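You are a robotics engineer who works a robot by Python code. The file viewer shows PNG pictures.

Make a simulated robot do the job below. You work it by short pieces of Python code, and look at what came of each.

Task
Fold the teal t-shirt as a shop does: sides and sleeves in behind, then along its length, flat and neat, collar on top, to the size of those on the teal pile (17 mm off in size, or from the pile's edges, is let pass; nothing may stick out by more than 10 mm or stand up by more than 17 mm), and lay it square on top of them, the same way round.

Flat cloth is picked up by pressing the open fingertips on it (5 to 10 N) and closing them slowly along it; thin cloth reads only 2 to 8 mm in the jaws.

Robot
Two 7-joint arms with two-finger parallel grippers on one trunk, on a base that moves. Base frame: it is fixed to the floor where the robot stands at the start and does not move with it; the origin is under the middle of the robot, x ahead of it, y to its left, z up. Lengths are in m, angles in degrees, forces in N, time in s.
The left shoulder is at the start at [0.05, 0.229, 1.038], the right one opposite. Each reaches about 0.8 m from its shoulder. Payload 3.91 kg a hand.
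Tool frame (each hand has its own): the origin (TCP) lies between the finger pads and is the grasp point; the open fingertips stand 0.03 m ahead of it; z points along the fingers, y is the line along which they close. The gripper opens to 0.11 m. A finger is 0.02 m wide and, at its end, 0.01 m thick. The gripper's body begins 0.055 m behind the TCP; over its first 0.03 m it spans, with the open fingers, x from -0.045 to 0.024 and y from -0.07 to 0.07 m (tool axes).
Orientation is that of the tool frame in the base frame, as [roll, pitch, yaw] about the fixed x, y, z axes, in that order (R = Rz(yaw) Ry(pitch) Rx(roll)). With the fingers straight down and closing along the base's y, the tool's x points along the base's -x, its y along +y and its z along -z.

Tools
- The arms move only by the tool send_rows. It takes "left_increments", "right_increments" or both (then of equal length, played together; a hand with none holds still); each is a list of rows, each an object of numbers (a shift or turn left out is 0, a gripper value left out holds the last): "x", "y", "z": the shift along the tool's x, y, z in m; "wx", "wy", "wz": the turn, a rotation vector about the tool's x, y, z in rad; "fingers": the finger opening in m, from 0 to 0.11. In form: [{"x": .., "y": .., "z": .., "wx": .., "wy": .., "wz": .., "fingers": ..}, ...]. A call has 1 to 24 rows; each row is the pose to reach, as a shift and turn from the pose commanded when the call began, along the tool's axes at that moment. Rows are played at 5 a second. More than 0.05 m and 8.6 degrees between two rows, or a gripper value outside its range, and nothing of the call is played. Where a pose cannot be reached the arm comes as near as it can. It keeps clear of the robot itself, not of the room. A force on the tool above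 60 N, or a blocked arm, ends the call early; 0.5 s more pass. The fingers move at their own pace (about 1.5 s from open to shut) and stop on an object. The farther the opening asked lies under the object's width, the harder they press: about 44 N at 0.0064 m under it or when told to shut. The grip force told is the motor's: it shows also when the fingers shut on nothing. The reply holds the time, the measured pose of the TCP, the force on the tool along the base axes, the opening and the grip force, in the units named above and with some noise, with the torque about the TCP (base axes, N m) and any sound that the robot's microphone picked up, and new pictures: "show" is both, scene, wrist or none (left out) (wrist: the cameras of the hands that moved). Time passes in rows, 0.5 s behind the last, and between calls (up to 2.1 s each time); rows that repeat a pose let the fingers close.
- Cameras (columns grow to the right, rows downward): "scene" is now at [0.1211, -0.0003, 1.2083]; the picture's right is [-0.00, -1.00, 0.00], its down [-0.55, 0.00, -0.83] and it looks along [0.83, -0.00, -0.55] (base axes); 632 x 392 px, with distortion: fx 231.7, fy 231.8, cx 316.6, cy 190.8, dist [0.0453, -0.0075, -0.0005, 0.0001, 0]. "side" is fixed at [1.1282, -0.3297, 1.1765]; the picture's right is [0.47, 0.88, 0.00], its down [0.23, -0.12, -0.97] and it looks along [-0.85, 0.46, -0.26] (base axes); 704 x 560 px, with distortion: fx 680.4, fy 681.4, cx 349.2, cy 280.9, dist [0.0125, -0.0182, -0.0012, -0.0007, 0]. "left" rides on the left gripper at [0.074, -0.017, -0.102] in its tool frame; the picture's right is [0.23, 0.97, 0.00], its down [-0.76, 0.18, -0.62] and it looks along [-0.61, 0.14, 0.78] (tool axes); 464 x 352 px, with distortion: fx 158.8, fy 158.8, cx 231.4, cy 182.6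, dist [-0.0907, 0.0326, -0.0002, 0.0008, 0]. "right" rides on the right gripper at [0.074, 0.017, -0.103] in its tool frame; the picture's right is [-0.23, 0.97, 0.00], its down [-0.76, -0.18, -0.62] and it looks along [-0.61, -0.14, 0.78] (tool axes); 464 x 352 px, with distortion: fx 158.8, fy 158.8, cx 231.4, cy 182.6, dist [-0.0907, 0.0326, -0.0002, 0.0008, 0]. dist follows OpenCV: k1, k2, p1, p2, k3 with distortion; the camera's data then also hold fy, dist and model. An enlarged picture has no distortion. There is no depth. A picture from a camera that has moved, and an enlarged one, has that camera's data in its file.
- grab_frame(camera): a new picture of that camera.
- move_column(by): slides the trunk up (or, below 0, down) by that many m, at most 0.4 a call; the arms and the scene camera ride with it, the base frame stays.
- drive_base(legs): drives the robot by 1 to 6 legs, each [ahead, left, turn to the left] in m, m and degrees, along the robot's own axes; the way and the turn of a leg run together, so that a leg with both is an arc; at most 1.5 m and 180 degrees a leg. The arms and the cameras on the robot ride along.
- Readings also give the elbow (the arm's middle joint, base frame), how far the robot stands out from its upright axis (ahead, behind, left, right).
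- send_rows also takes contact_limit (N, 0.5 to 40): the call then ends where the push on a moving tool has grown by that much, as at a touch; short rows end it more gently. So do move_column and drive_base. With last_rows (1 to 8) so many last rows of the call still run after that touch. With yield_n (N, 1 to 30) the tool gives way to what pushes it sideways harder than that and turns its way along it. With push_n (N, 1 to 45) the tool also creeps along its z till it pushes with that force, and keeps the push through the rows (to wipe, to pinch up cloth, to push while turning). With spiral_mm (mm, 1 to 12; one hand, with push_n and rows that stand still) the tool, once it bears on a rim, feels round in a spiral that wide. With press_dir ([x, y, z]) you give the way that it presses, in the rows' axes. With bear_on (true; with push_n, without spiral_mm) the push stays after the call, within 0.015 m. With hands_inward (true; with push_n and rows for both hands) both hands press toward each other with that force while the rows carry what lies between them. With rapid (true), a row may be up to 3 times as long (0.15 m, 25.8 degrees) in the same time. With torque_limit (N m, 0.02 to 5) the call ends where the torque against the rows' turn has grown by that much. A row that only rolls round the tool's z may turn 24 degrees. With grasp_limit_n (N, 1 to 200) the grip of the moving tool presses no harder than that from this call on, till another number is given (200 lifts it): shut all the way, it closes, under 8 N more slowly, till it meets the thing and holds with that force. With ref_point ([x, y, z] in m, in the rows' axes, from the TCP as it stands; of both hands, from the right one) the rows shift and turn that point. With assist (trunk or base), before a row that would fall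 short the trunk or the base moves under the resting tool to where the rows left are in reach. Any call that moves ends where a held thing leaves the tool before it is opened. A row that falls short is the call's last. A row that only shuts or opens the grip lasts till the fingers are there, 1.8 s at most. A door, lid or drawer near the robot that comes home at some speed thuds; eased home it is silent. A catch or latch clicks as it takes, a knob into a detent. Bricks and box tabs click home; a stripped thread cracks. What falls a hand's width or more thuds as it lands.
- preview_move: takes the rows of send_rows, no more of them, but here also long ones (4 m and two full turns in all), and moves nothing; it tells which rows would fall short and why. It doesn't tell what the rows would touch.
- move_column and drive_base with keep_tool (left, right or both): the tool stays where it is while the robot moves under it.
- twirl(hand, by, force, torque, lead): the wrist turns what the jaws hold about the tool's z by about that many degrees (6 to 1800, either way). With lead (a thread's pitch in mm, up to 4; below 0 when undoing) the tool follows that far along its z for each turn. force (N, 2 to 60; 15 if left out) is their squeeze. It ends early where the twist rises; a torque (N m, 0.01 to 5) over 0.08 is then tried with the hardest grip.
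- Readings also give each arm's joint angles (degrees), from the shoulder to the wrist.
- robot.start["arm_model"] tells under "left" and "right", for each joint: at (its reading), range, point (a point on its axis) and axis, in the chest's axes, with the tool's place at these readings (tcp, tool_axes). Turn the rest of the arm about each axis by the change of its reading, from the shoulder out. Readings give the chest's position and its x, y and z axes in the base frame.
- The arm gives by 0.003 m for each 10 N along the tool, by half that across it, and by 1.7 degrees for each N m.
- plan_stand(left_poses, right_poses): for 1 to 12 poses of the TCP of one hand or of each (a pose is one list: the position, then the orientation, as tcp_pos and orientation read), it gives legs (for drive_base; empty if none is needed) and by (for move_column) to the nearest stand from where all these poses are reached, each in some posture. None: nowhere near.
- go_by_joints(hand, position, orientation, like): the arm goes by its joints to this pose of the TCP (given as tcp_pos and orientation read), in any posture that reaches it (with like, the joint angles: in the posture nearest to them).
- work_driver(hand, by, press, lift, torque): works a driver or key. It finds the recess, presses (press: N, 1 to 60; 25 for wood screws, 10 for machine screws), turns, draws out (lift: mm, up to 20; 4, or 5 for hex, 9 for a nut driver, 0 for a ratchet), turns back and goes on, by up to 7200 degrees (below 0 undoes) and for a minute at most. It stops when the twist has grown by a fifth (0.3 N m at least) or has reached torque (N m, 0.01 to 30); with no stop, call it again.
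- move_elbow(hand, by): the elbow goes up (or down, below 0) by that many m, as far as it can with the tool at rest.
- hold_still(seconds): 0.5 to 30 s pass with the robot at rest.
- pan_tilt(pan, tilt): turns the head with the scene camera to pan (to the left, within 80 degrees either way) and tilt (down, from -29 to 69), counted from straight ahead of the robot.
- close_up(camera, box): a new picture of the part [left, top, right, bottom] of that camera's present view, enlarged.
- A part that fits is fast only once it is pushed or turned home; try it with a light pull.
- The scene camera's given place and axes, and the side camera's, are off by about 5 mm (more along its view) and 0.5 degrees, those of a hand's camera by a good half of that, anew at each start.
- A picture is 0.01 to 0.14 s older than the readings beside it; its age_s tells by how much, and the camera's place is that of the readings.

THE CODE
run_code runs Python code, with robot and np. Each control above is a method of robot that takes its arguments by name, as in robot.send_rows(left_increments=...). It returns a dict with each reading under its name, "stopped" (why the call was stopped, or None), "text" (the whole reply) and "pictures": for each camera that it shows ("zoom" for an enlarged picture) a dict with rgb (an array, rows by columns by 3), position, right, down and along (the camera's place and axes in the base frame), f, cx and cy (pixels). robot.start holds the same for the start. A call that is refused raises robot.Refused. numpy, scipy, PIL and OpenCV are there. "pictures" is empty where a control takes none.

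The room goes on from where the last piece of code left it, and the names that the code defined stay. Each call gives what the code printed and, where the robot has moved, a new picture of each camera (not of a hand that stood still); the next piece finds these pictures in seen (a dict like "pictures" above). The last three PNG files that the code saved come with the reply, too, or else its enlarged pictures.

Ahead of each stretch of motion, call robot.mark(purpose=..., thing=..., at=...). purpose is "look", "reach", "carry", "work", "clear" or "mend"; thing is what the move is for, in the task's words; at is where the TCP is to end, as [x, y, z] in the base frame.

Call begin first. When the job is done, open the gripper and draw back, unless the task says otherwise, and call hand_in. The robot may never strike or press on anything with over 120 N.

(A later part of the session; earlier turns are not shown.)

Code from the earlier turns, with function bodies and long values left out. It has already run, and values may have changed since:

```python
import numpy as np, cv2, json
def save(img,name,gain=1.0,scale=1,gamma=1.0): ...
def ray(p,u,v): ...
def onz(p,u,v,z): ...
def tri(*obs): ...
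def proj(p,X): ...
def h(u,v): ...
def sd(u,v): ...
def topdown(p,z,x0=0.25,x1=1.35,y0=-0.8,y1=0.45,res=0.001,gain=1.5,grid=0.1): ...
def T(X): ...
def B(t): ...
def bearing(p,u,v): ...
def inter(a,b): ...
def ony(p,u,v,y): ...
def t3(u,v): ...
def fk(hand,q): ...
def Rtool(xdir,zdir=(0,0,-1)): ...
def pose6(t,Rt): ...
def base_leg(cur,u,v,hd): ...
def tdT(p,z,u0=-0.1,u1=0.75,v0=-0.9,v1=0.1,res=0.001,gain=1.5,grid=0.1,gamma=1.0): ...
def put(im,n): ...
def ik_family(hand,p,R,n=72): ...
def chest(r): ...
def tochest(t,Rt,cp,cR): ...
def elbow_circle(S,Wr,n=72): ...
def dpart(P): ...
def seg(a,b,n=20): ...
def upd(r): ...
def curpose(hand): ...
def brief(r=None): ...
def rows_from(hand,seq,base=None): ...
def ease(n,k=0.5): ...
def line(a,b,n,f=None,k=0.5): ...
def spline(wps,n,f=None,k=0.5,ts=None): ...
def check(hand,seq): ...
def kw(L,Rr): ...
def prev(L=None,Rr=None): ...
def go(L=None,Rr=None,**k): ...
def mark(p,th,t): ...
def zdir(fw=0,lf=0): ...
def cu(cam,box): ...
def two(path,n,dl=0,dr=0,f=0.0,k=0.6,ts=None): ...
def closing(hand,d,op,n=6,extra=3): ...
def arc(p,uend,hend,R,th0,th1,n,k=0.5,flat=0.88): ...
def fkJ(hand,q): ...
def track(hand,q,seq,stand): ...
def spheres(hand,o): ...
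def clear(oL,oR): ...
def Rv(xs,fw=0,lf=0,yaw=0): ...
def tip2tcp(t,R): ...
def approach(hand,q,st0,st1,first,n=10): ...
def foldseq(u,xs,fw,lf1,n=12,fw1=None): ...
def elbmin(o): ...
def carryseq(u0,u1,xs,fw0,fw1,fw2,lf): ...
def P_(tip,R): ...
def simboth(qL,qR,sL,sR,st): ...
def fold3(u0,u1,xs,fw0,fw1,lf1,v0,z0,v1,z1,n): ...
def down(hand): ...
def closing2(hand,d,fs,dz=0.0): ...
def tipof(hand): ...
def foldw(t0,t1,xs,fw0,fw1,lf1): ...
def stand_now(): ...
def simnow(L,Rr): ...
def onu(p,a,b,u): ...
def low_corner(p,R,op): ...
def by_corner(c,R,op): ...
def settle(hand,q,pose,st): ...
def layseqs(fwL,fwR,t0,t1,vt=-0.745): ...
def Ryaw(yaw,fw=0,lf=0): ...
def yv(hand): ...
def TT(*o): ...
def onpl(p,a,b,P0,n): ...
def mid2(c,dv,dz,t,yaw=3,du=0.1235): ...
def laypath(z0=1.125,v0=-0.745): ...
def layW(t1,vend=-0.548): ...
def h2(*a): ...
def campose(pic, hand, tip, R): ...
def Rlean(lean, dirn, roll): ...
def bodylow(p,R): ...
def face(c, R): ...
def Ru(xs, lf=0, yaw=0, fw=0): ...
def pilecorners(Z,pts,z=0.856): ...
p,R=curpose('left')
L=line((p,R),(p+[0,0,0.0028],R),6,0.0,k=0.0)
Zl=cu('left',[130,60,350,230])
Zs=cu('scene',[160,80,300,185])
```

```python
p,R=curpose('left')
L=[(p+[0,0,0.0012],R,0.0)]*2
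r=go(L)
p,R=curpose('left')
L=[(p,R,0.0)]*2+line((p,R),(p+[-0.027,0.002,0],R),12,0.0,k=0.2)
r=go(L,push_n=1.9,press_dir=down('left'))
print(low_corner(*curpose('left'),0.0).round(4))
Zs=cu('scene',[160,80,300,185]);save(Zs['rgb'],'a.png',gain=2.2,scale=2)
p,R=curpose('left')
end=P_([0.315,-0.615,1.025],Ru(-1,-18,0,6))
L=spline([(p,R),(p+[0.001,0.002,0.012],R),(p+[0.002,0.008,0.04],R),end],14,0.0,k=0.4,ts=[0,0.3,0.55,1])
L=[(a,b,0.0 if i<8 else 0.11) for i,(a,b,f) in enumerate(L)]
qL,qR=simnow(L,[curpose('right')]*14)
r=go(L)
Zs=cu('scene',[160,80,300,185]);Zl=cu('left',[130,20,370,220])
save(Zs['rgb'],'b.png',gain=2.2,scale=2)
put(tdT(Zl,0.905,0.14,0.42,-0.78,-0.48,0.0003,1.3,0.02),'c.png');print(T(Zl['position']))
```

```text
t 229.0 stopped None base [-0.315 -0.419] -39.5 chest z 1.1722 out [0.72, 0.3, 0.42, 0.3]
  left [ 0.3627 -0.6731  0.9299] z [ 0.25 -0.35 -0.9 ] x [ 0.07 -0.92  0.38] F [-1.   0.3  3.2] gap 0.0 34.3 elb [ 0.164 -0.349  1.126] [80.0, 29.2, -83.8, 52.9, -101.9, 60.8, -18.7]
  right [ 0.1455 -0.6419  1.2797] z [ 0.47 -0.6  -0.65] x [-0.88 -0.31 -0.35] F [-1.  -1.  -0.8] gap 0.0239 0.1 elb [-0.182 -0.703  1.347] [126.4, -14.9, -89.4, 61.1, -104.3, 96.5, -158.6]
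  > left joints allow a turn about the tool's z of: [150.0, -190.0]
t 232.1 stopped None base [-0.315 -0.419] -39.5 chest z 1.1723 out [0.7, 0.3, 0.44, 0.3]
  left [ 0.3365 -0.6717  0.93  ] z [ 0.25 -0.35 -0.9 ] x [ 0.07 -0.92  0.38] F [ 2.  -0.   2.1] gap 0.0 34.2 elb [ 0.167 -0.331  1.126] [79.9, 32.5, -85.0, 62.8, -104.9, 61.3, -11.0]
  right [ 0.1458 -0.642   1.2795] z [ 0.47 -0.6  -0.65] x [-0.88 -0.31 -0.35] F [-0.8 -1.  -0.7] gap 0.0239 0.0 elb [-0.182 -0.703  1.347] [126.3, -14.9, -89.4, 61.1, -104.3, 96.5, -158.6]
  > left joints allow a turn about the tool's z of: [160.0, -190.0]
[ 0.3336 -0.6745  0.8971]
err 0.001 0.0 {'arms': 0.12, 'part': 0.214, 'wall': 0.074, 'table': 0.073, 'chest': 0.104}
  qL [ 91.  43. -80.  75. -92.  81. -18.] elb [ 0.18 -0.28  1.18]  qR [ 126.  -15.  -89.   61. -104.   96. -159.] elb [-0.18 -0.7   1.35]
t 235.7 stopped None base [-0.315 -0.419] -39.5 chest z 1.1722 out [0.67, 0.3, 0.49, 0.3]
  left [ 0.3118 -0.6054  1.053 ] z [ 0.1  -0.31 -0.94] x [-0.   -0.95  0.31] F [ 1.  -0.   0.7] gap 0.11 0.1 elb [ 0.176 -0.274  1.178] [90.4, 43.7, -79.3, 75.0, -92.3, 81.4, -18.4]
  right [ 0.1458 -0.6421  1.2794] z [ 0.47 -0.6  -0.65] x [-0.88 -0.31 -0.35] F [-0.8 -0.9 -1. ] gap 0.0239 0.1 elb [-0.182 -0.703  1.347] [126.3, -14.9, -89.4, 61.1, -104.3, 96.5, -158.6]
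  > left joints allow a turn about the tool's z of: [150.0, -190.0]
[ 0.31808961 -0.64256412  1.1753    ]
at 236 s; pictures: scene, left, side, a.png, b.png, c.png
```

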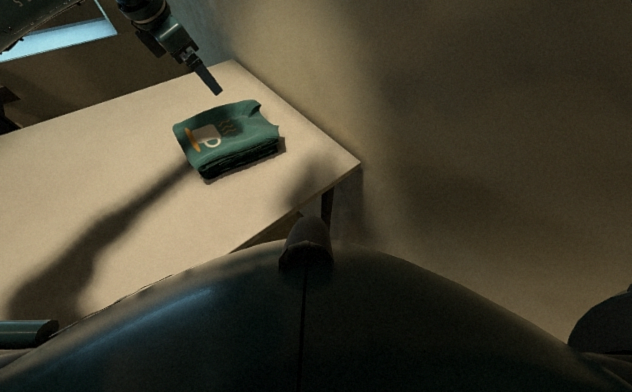

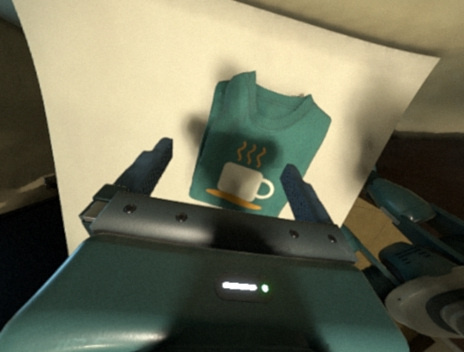

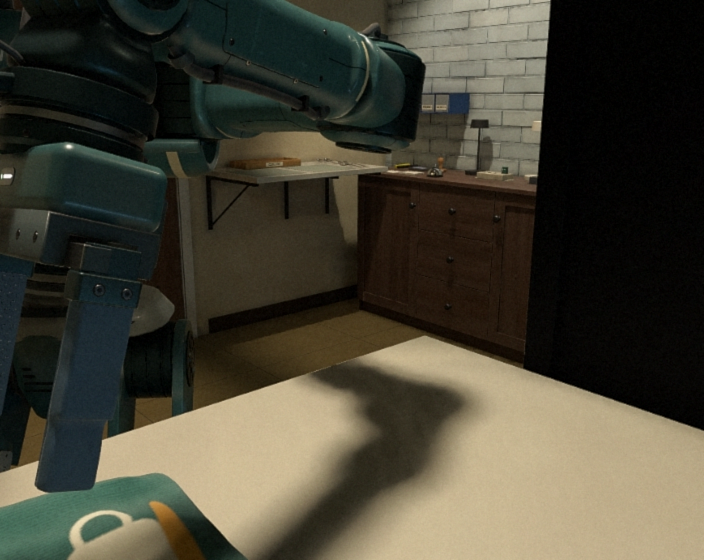

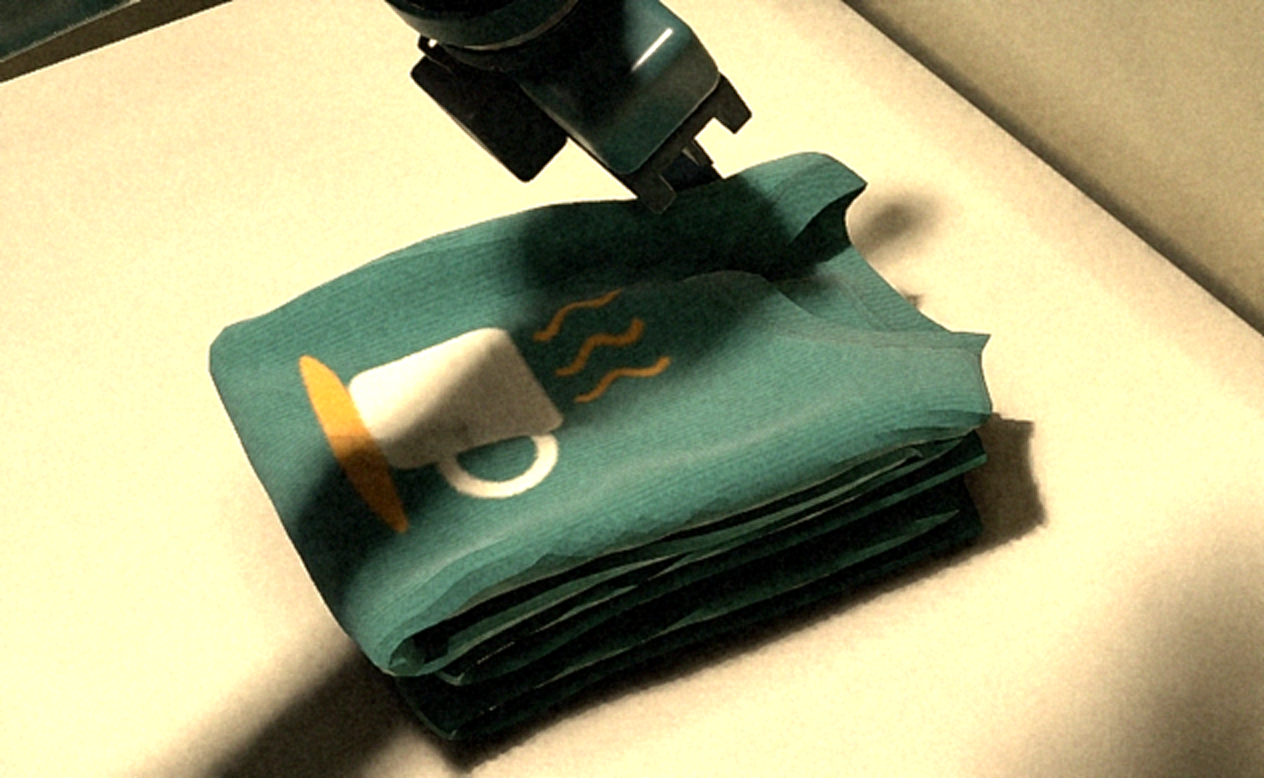

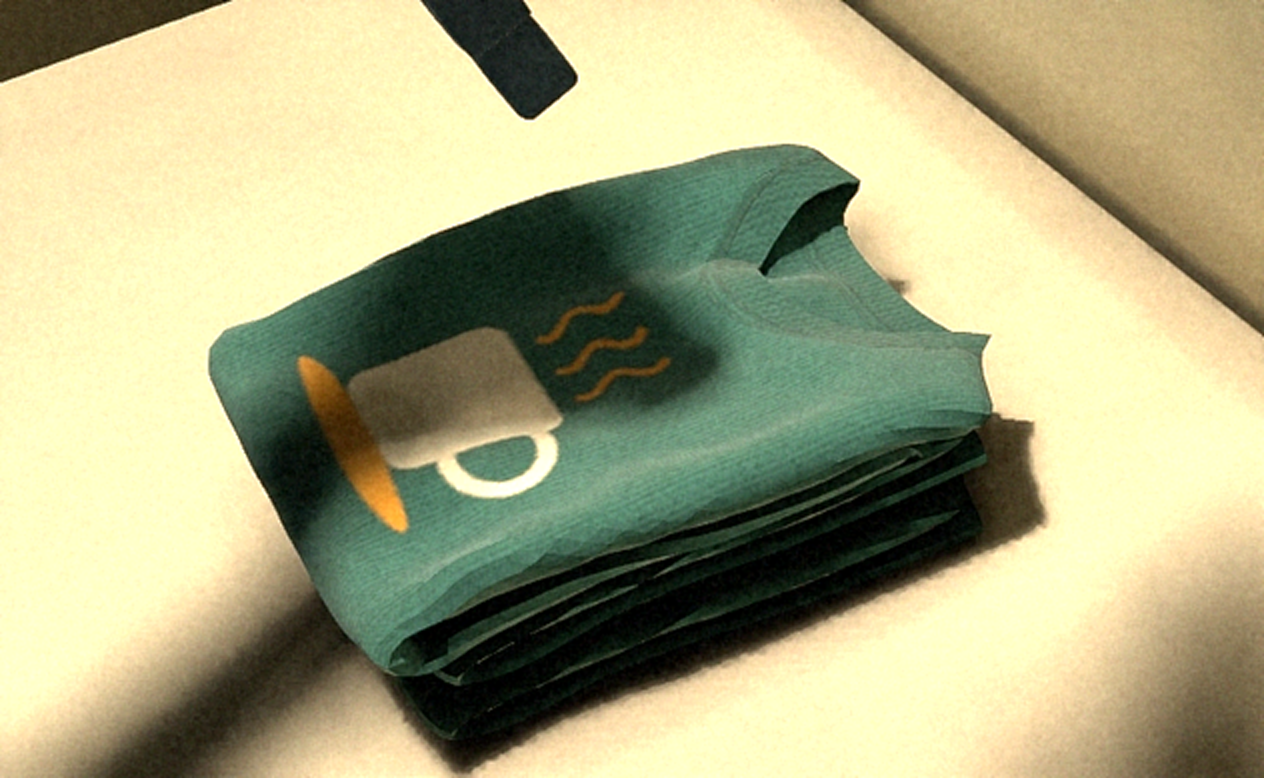

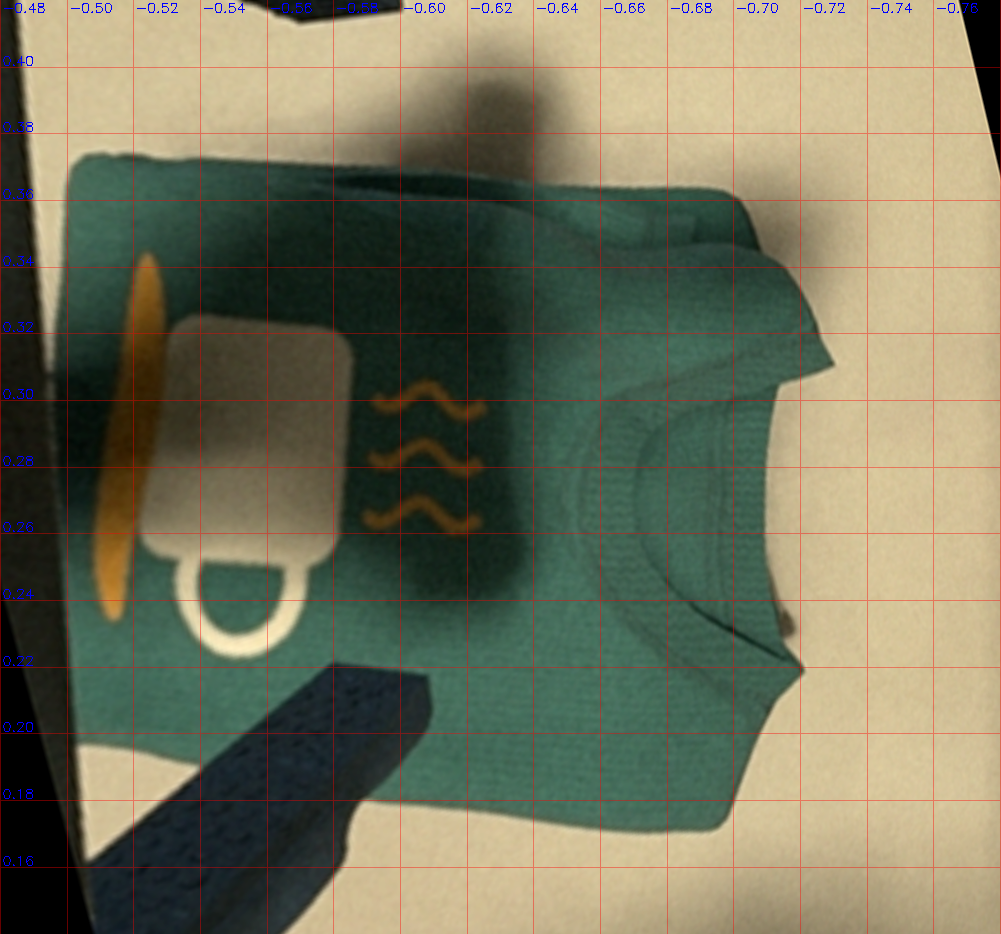

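```python
E1=dict(s=Zs,l=Zl)
Zl2=cu('left',[190,50,340,160]);save(Zl2['rgb'],'a.png',gain=1.6,scale=2,gamma=0.9)
Zs2=cu('scene',[215,88,290,140]);save(Zs2['rgb'],'b.png',gain=2.6,scale=2,gamma=0.85)
Zr=cu('right',[250,0,440,130]);save(Zr['rgb'],'c.png',gain=1.6,scale=2)
```

```text
at 236 s; pictures: a.png, b.png, c.png
```

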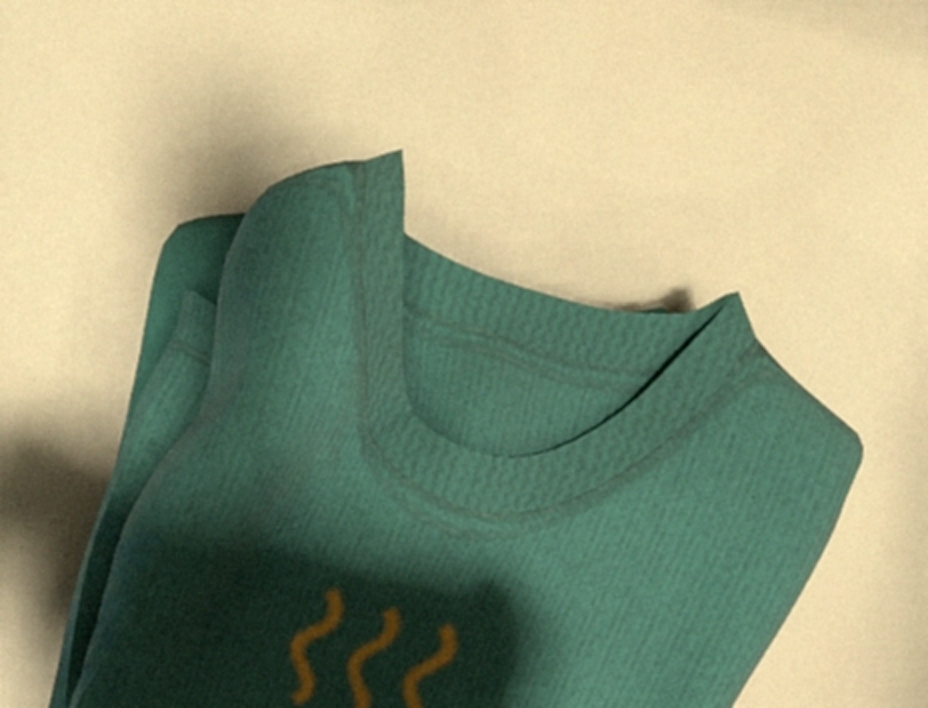

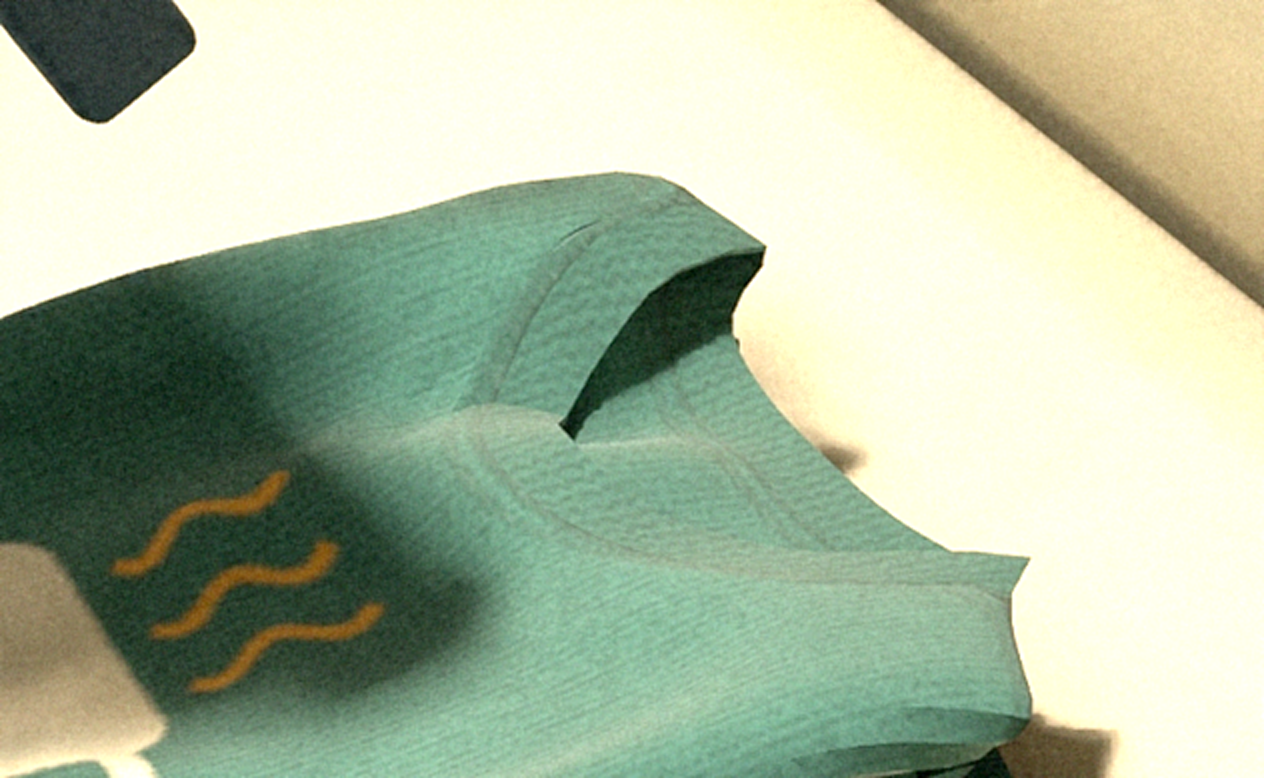

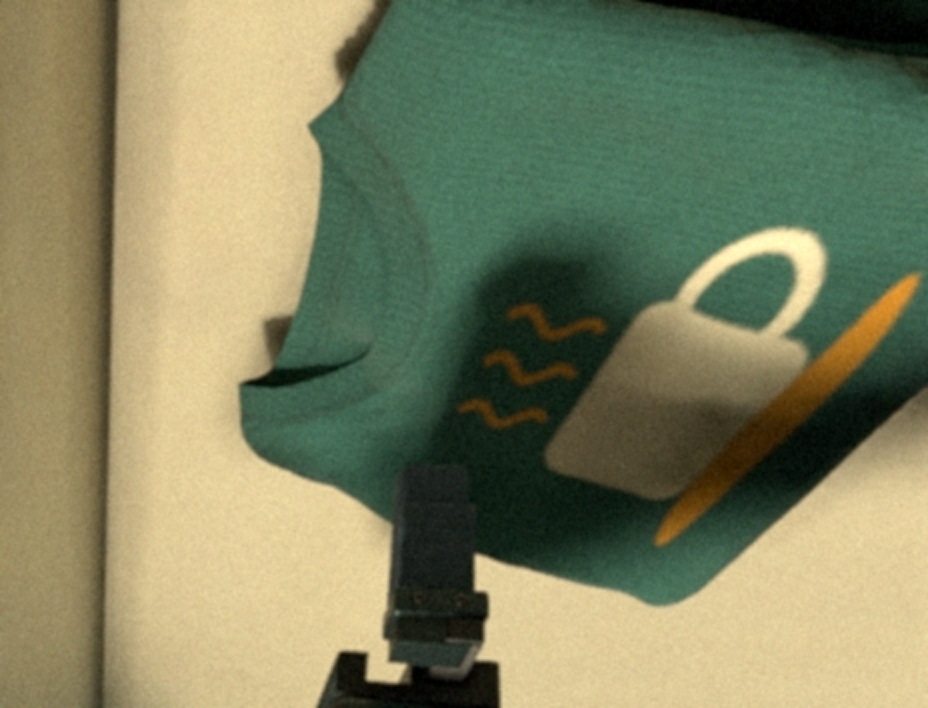

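```python
print('far tip',TT((Zs2,*h2(764,247)),(Zl2,*h2(402,150)),(Zr,*h2(239,382))))
print('far neck pt',TT((Zs2,*h2(690,197)),(Zl2,*h2(362,162))))
print('near tip',TT((Zs2,*h2(1029,558)),(Zl2,*h2(738,292)),(Zr,*h2(308,124))))
print('steam',TT((Zs2,*h2(330,546)),(Zl2,*h2(392,612)),(Zr,*h2(488,360))))
print('ridge',[onu(Zs2,a/2,b/2,u).round(4) for a,b,u in[(620,172,0.325),(400,213,0.33),(200,257,0.34)]])
def sweep(pics,box,zs,res=0.0007,win=21):
    u0,u1,v0,v1=box;S=[]
    for z in zs:
        G=[]
        for p in pics:
            g=tdT(p,z,u0,u1,v0,v1,res,1.0,0).astype(np.float32).sum(2);g=np.log(g+20)
            g=cv2.GaussianBlur(g,(0,0),1.0)-cv2.GaussianBlur(g,(0,0),4.0)
            G.append(g/np.sqrt(cv2.GaussianBlur(g*g,(0,0),win/3)+1e-6))
        S.append(sum(cv2.GaussianBlur(G[i]*G[j],(0,0),win/3) for i in range(len(G)) for j in range(i))/(len(G)*(len(G)-1)/2))
    S=np.array(S);return np.array(zs)[S.argmax(0)],S.max(0)
def showh(Hm,Cf,base,thr=0.3,z0=0.89,z1=0.935):
    im=cv2.applyColorMap((np.clip((Hm-z0)/(z1-z0),0,1)*255).astype(np.uint8),cv2.COLORMAP_JET)[:,:,::-1].copy()
    im[Cf<thr]=base[Cf<thr]//2
    for r_ in range(15,Hm.shape[0],30):
        for c_ in range(10,Hm.shape[1]-20,36):
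            if Cf[r_,c_]>thr: cv2.putText(im,'%d'%round((Hm[r_,c_]-0.85)*1000),(c_-8,r_+4),0,0.4,(255,255,255),1)
    return im
box=(0.15,0.39,-0.75,-0.47)
Zs=cu('scene',[165,92,290,180]);Zl=cu('left',[170,60,350,215])
Hm,Cf=sweep([Zs,Zl],box,np.arange(0.885,0.94,0.001))
base=tdT(Zl,0.908,*box,0.0007,1.5,0)
put(cv2.resize(np.hstack([showh(Hm,Cf,base),base]),None,fx=1.6,fy=1.6),'a.png')
```

```text
far tip (array([ 0.3085, -0.7366,  0.9037]), array([0.0024, 0.0058, 0.004 ]))
far neck pt (array([ 0.3179, -0.7263,  0.9143]), array([0.0036, 0.0036]))
near tip (array([ 0.2125, -0.7304,  0.8945]), array([0.0016, 0.006 , 0.0047]))
steam (array([ 0.2782, -0.6294,  0.9085]), array([0.0023, 0.0063, 0.0045]))
ridge [array([ 0.325 , -0.7205,  0.9205]), array([ 0.33  , -0.6792,  0.9273]), array([ 0.34  , -0.6448,  0.9282])]
at 236 s; pictures: a.png
```

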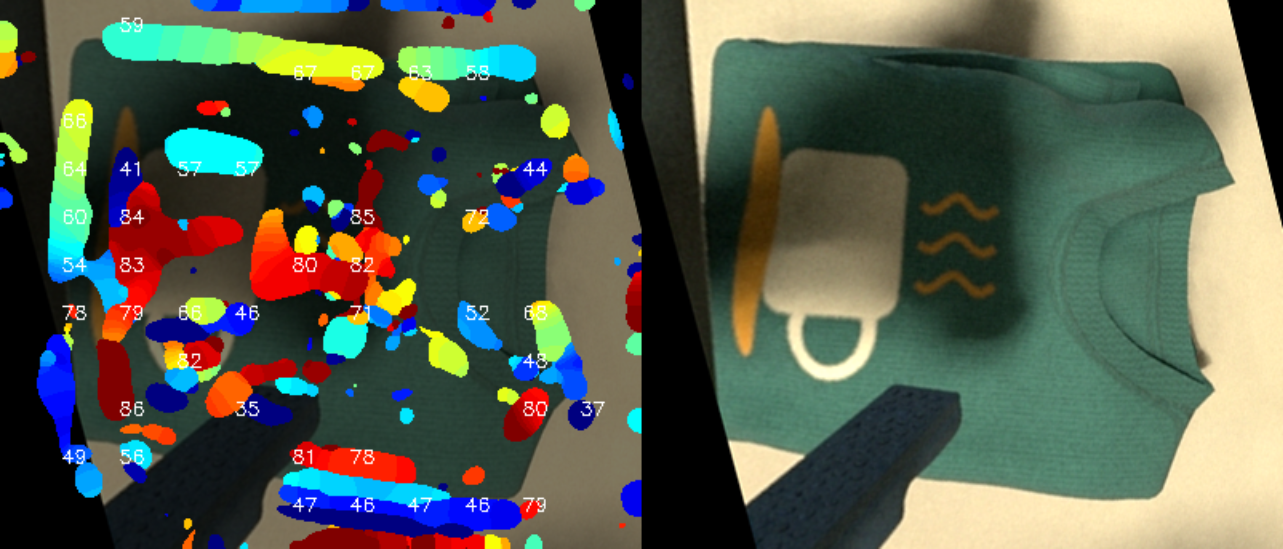

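```python
Rs=Ru(-1,-20,-3,6)
hov=by_corner([0.320,-0.702,0.940],Rs,0.0)
L=spline([curpose('left'),by_corner([0.314,-0.68,0.975],Ru(-1,-19,-2,6),0.0),hov],10,0.0,k=0.7)
qL,qR=simnow(L,[curpose('right')]*10)
mark('mend','far shoulder of the folded teal t-shirt',by_corner([0.345,-0.702,0.897],Rs,0.0)[0])
r=go(L)
Zl=cu('left',[130,60,350,230]);save(Zl['rgb'],'a.png',gain=1.5,scale=2)
put(tdT(Zl,0.905,0.24,0.40,-0.78,-0.62,0.0002,1.5,0.02),'b.png')
print(T(Zl['position']),low_corner(*curpose('left'),0.0))
```

```text
err 0.001 0.0 {'arms': 0.121, 'part': 0.219, 'wall': 0.074, 'table': 0.122, 'chest': 0.105}
  qL [ 84.  24. -81.  48. -94.  71. -29.] elb [ 0.16 -0.38  1.15]  qR [ 126.  -15.  -89.   61. -104.   96. -159.] elb [-0.18 -0.7   1.35]
t 238.2 stopped None base [-0.315 -0.419] -39.5 chest z 1.1723 out [0.72, 0.3, 0.4, 0.3]
  left [ 0.3269 -0.7007  0.9716] z [ 0.09 -0.34 -0.94] x [-0.05 -0.94  0.33] F [0.9 0.3 0.8] gap 0.0 27.0 elb [ 0.158 -0.378  1.145] [84.0, 23.9, -80.6, 47.8, -94.1, 71.6, -29.5]
  right [ 0.1458 -0.6419  1.2794] z [ 0.47 -0.6  -0.65] x [-0.88 -0.31 -0.35] F [-1.3 -1.1 -0.8] gap 0.0239 0.1 elb [-0.182 -0.703  1.347] [126.3, -14.9, -89.4, 61.1, -104.3, 96.5, -158.6]
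  > left joints allow a turn about the tool's z of: [140.0, -200.0]
[ 0.33226936 -0.7359053   1.0947    ] [ 0.32002351 -0.70122033  0.93916352]
at 238 s; pictures: scene, left, side, a.png, b.png
```

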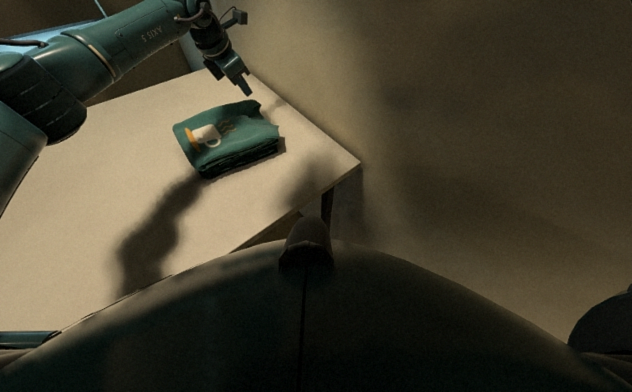

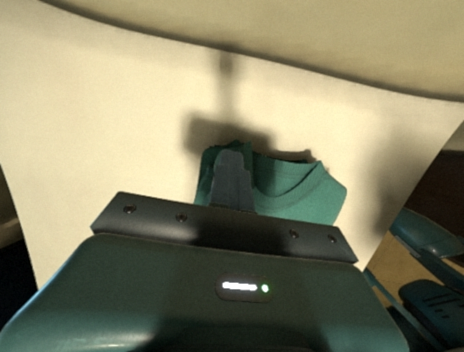

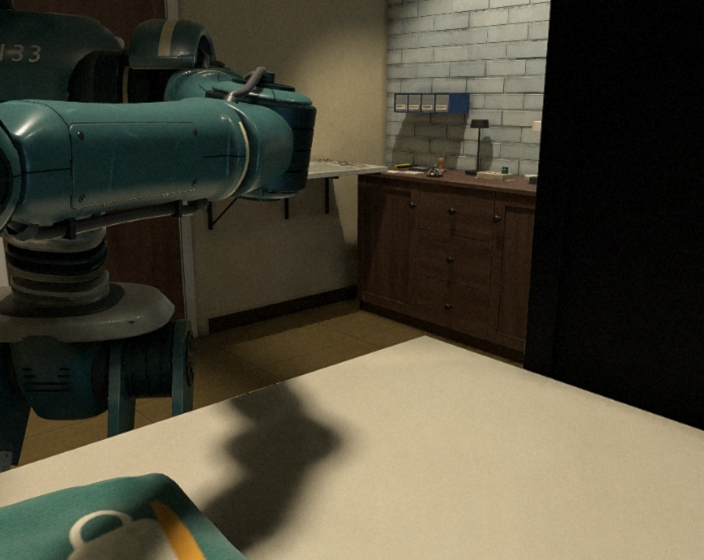

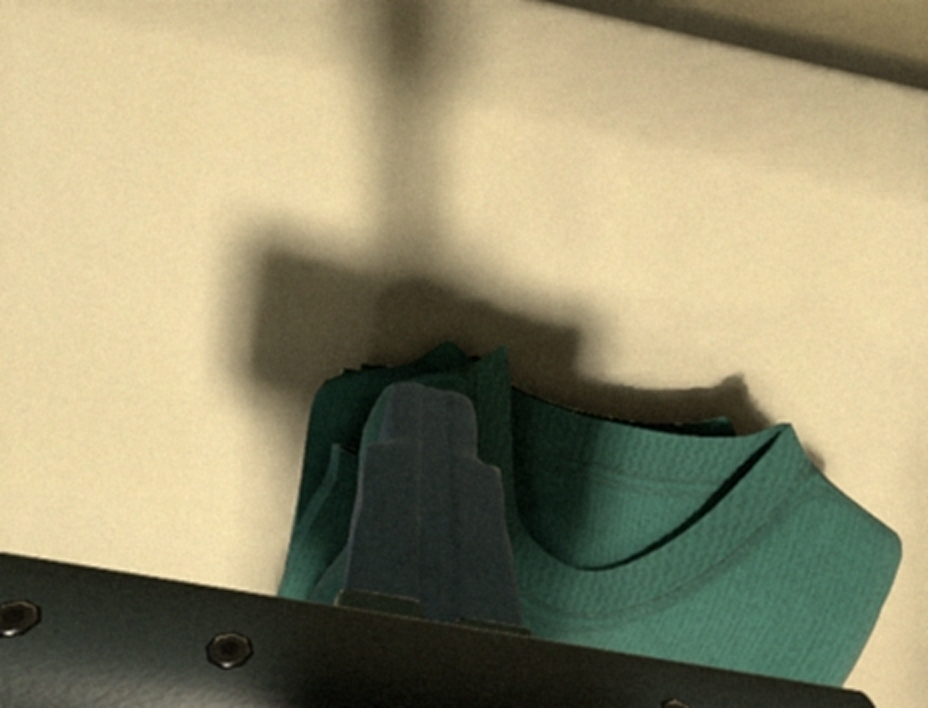

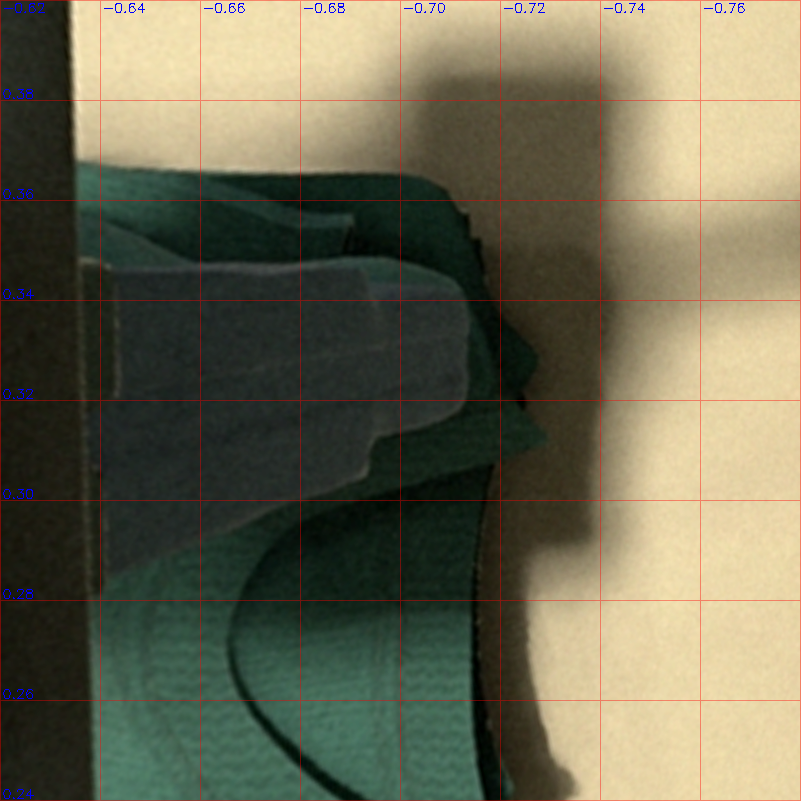

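```python
W=[curpose('left'),by_corner([0.323,-0.702,0.922],Rs,0.0),by_corner([0.331,-0.702,0.908],Rs,0.0),by_corner([0.336,-0.702,0.897],Rs,0.0),by_corner([0.337,-0.702,0.893],Rs,0.0)]
L=spline(W,14,0.0,k=0.0)
r=go(L,contact_limit=2.0)
print(low_corner(*curpose('left'),0.0).round(4))
Zl=cu('left',[130,60,350,230]);save(Zl['rgb'],'a.png',gain=1.5,scale=2)
put(tdT(Zl,0.90,0.24,0.40,-0.78,-0.62,0.0002,1.5,0.02),'b.png')
Zs=cu('scene',[160,80,300,185]);save(Zs['rgb'],'c.png',gain=2.2,scale=2)
```

```text
t 241.6 stopped stopped in row 14 (left hand): the force on the tool changed by as much as was asked; the commanded pose now lies on the row's line, as far along as the tool got base [-0.315 -0.419] -39.5 chest z 1.1722 out [0.73, 0.3, 0.38, 0.3]
  left [ 0.3429 -0.7015  0.9304] z [ 0.09 -0.35 -0.93] x [-0.05 -0.94  0.35] F [0.5 0.1 1.6] gap 0.0 27.2 elb [ 0.149 -0.393  1.127] [80.5, 20.7, -80.2, 39.0, -93.6, 67.1, -35.8]
  right [ 0.1456 -0.6419  1.2795] z [ 0.47 -0.6  -0.65] x [-0.88 -0.31 -0.35] F [-1.  -1.  -0.8] gap 0.0239 0.2 elb [-0.182 -0.703  1.347] [126.3, -14.9, -89.4, 61.1, -104.3, 96.5, -158.6]
  > left joints allow a turn about the tool's z of: [130.0, -210.0]
  > stopped in row 14 (left hand): the force on the tool changed by as much as was asked; the commanded pose now lies on the row's line, as far along as the tool got
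[ 0.3361 -0.7024  0.898 ]
at 242 s; pictures: scene, left, side, a.png, b.png, c.png
```

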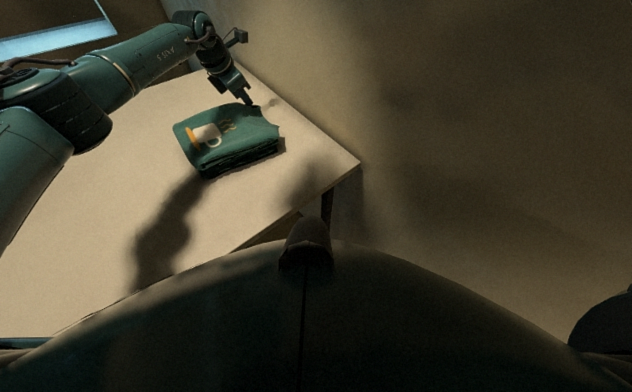

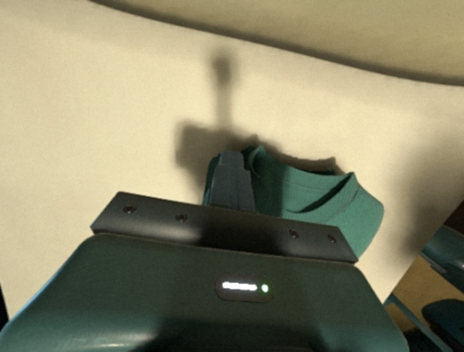

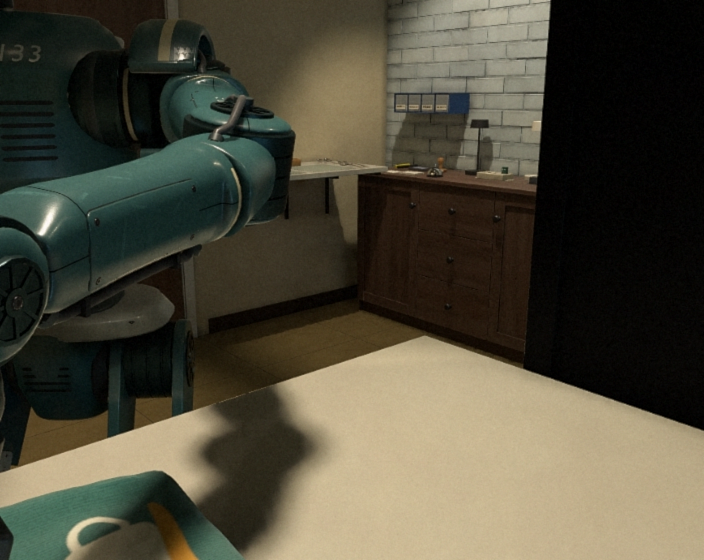

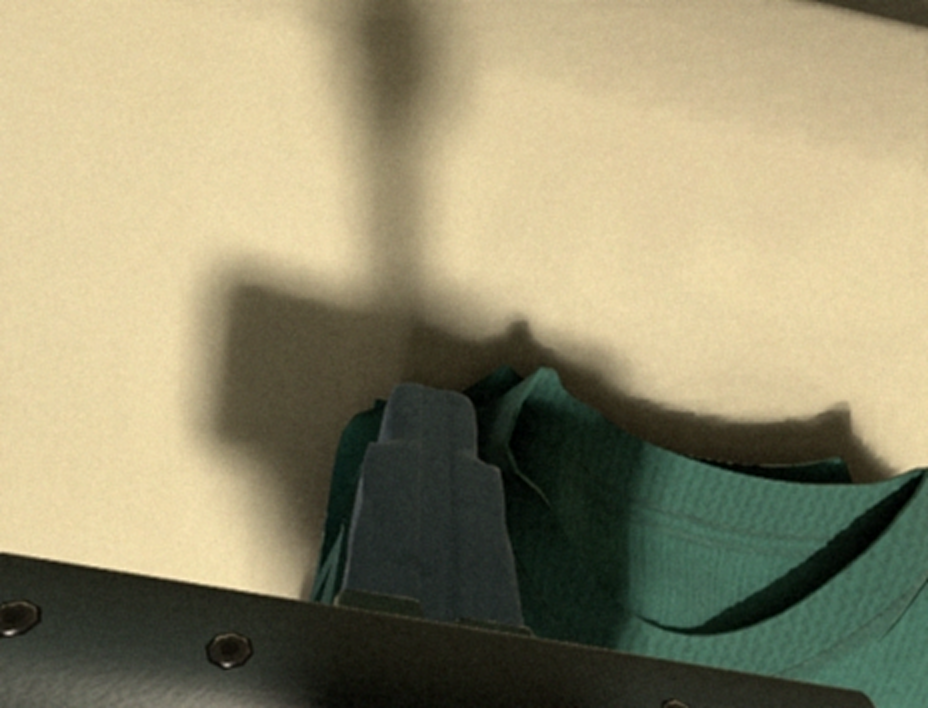

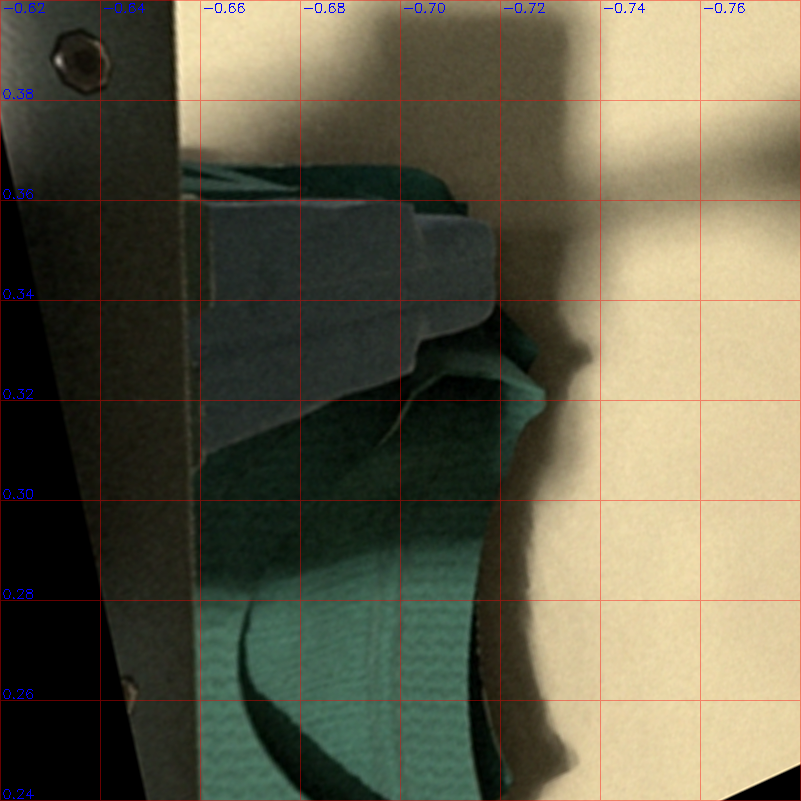

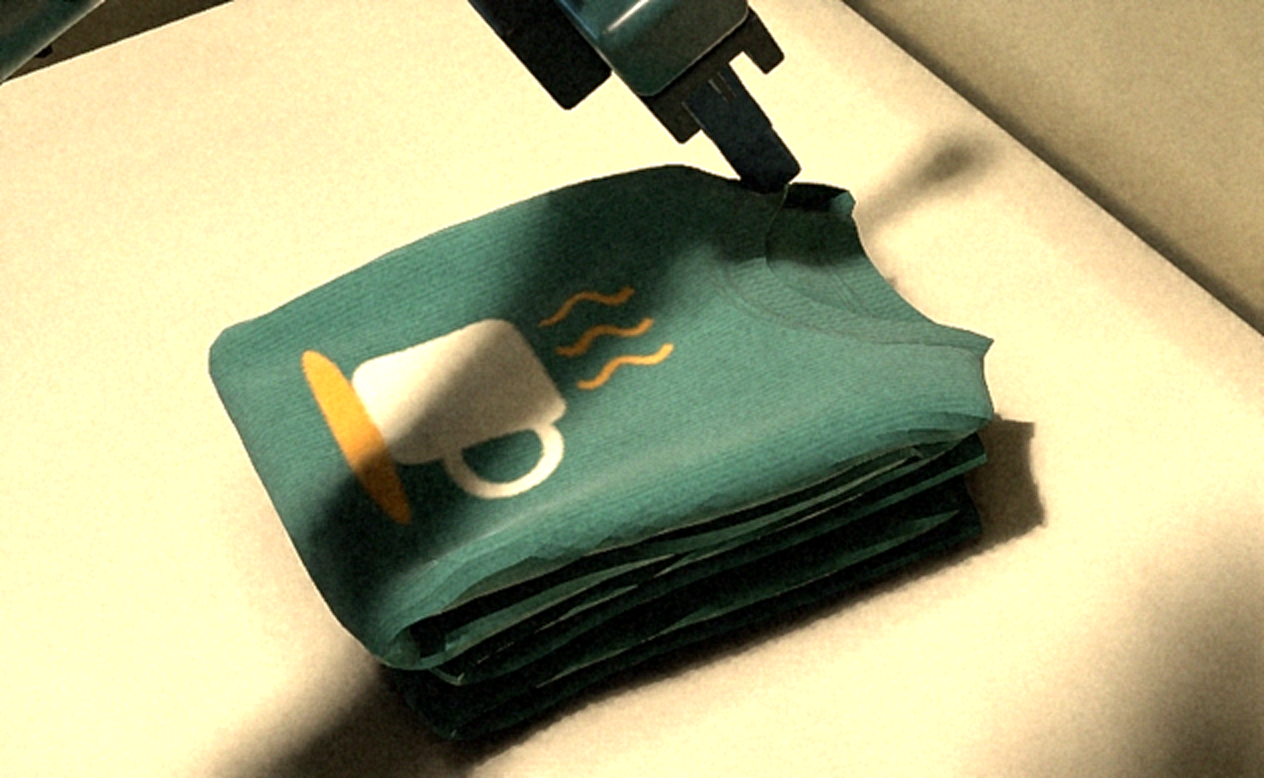

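```python
p,R=curpose('left')
end=P_([0.285,-0.60,1.04],Ru(-1,-18,-2,4))
L=spline([(p,R),(p+[0.001,0.0,0.012],R),(p+[0.0,0.006,0.04],R),end],12,0.0,k=0.4,ts=[0,0.25,0.5,1])
L=[(a,b,0.0 if i<5 else 0.11) for i,(a,b,f) in enumerate(L)]
qL,qR=simnow(L,[curpose('right')]*12)
mark('clear','folded teal t-shirt',end[0])
r=go(L)
Zs=cu('scene',[160,80,300,185]);Zl=cu('left',[130,20,370,220]);Zr=cu('right',[250,0,440,130])
save(Zs['rgb'],'b.png',gain=2.2,scale=2);save(Zr['rgb'],'a.png',gain=1.6,scale=2)
put(tdT(Zl,0.905,0.14,0.42,-0.78,-0.48,0.0003,1.3,0.02),'c.png');print(T(Zl['position']))
```

```text
err 0.0 0.0 {'arms': 0.098, 'part': 0.194, 'wall': 0.074, 'table': 0.081, 'chest': 0.104}
  qL [ 91.  47. -78.  82. -90.  85. -17.] elb [ 0.18 -0.26  1.18]  qR [ 126.  -15.  -89.   61. -104.   96. -159.] elb [-0.18 -0.7   1.35]
t 244.5 stopped None base [-0.315 -0.419] -39.5 chest z 1.1722 out [0.64, 0.3, 0.51, 0.3]
  left [ 0.2833 -0.5902  1.068 ] z [ 0.06 -0.31 -0.95] x [-0.03 -0.95  0.31] F [0.4 0.2 0.7] gap 0.11 0.0 elb [ 0.175 -0.254  1.18 ] [90.7, 47.3, -77.2, 82.4, -90.0, 84.7, -16.5]
  right [ 0.1458 -0.6421  1.2794] z [ 0.47 -0.59 -0.66] x [-0.88 -0.31 -0.35] F [-1.3 -1.1 -0.9] gap 0.0239 0.1 elb [-0.182 -0.703  1.347] [126.3, -14.9, -89.4, 61.1, -104.3, 96.5, -158.6]
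  > left joints allow a turn about the tool's z of: [150.0, -190.0]
[ 0.29193501 -0.62800812  1.1901    ]
at 244 s; pictures: scene, left, side, b.png, a.png, c.png
```

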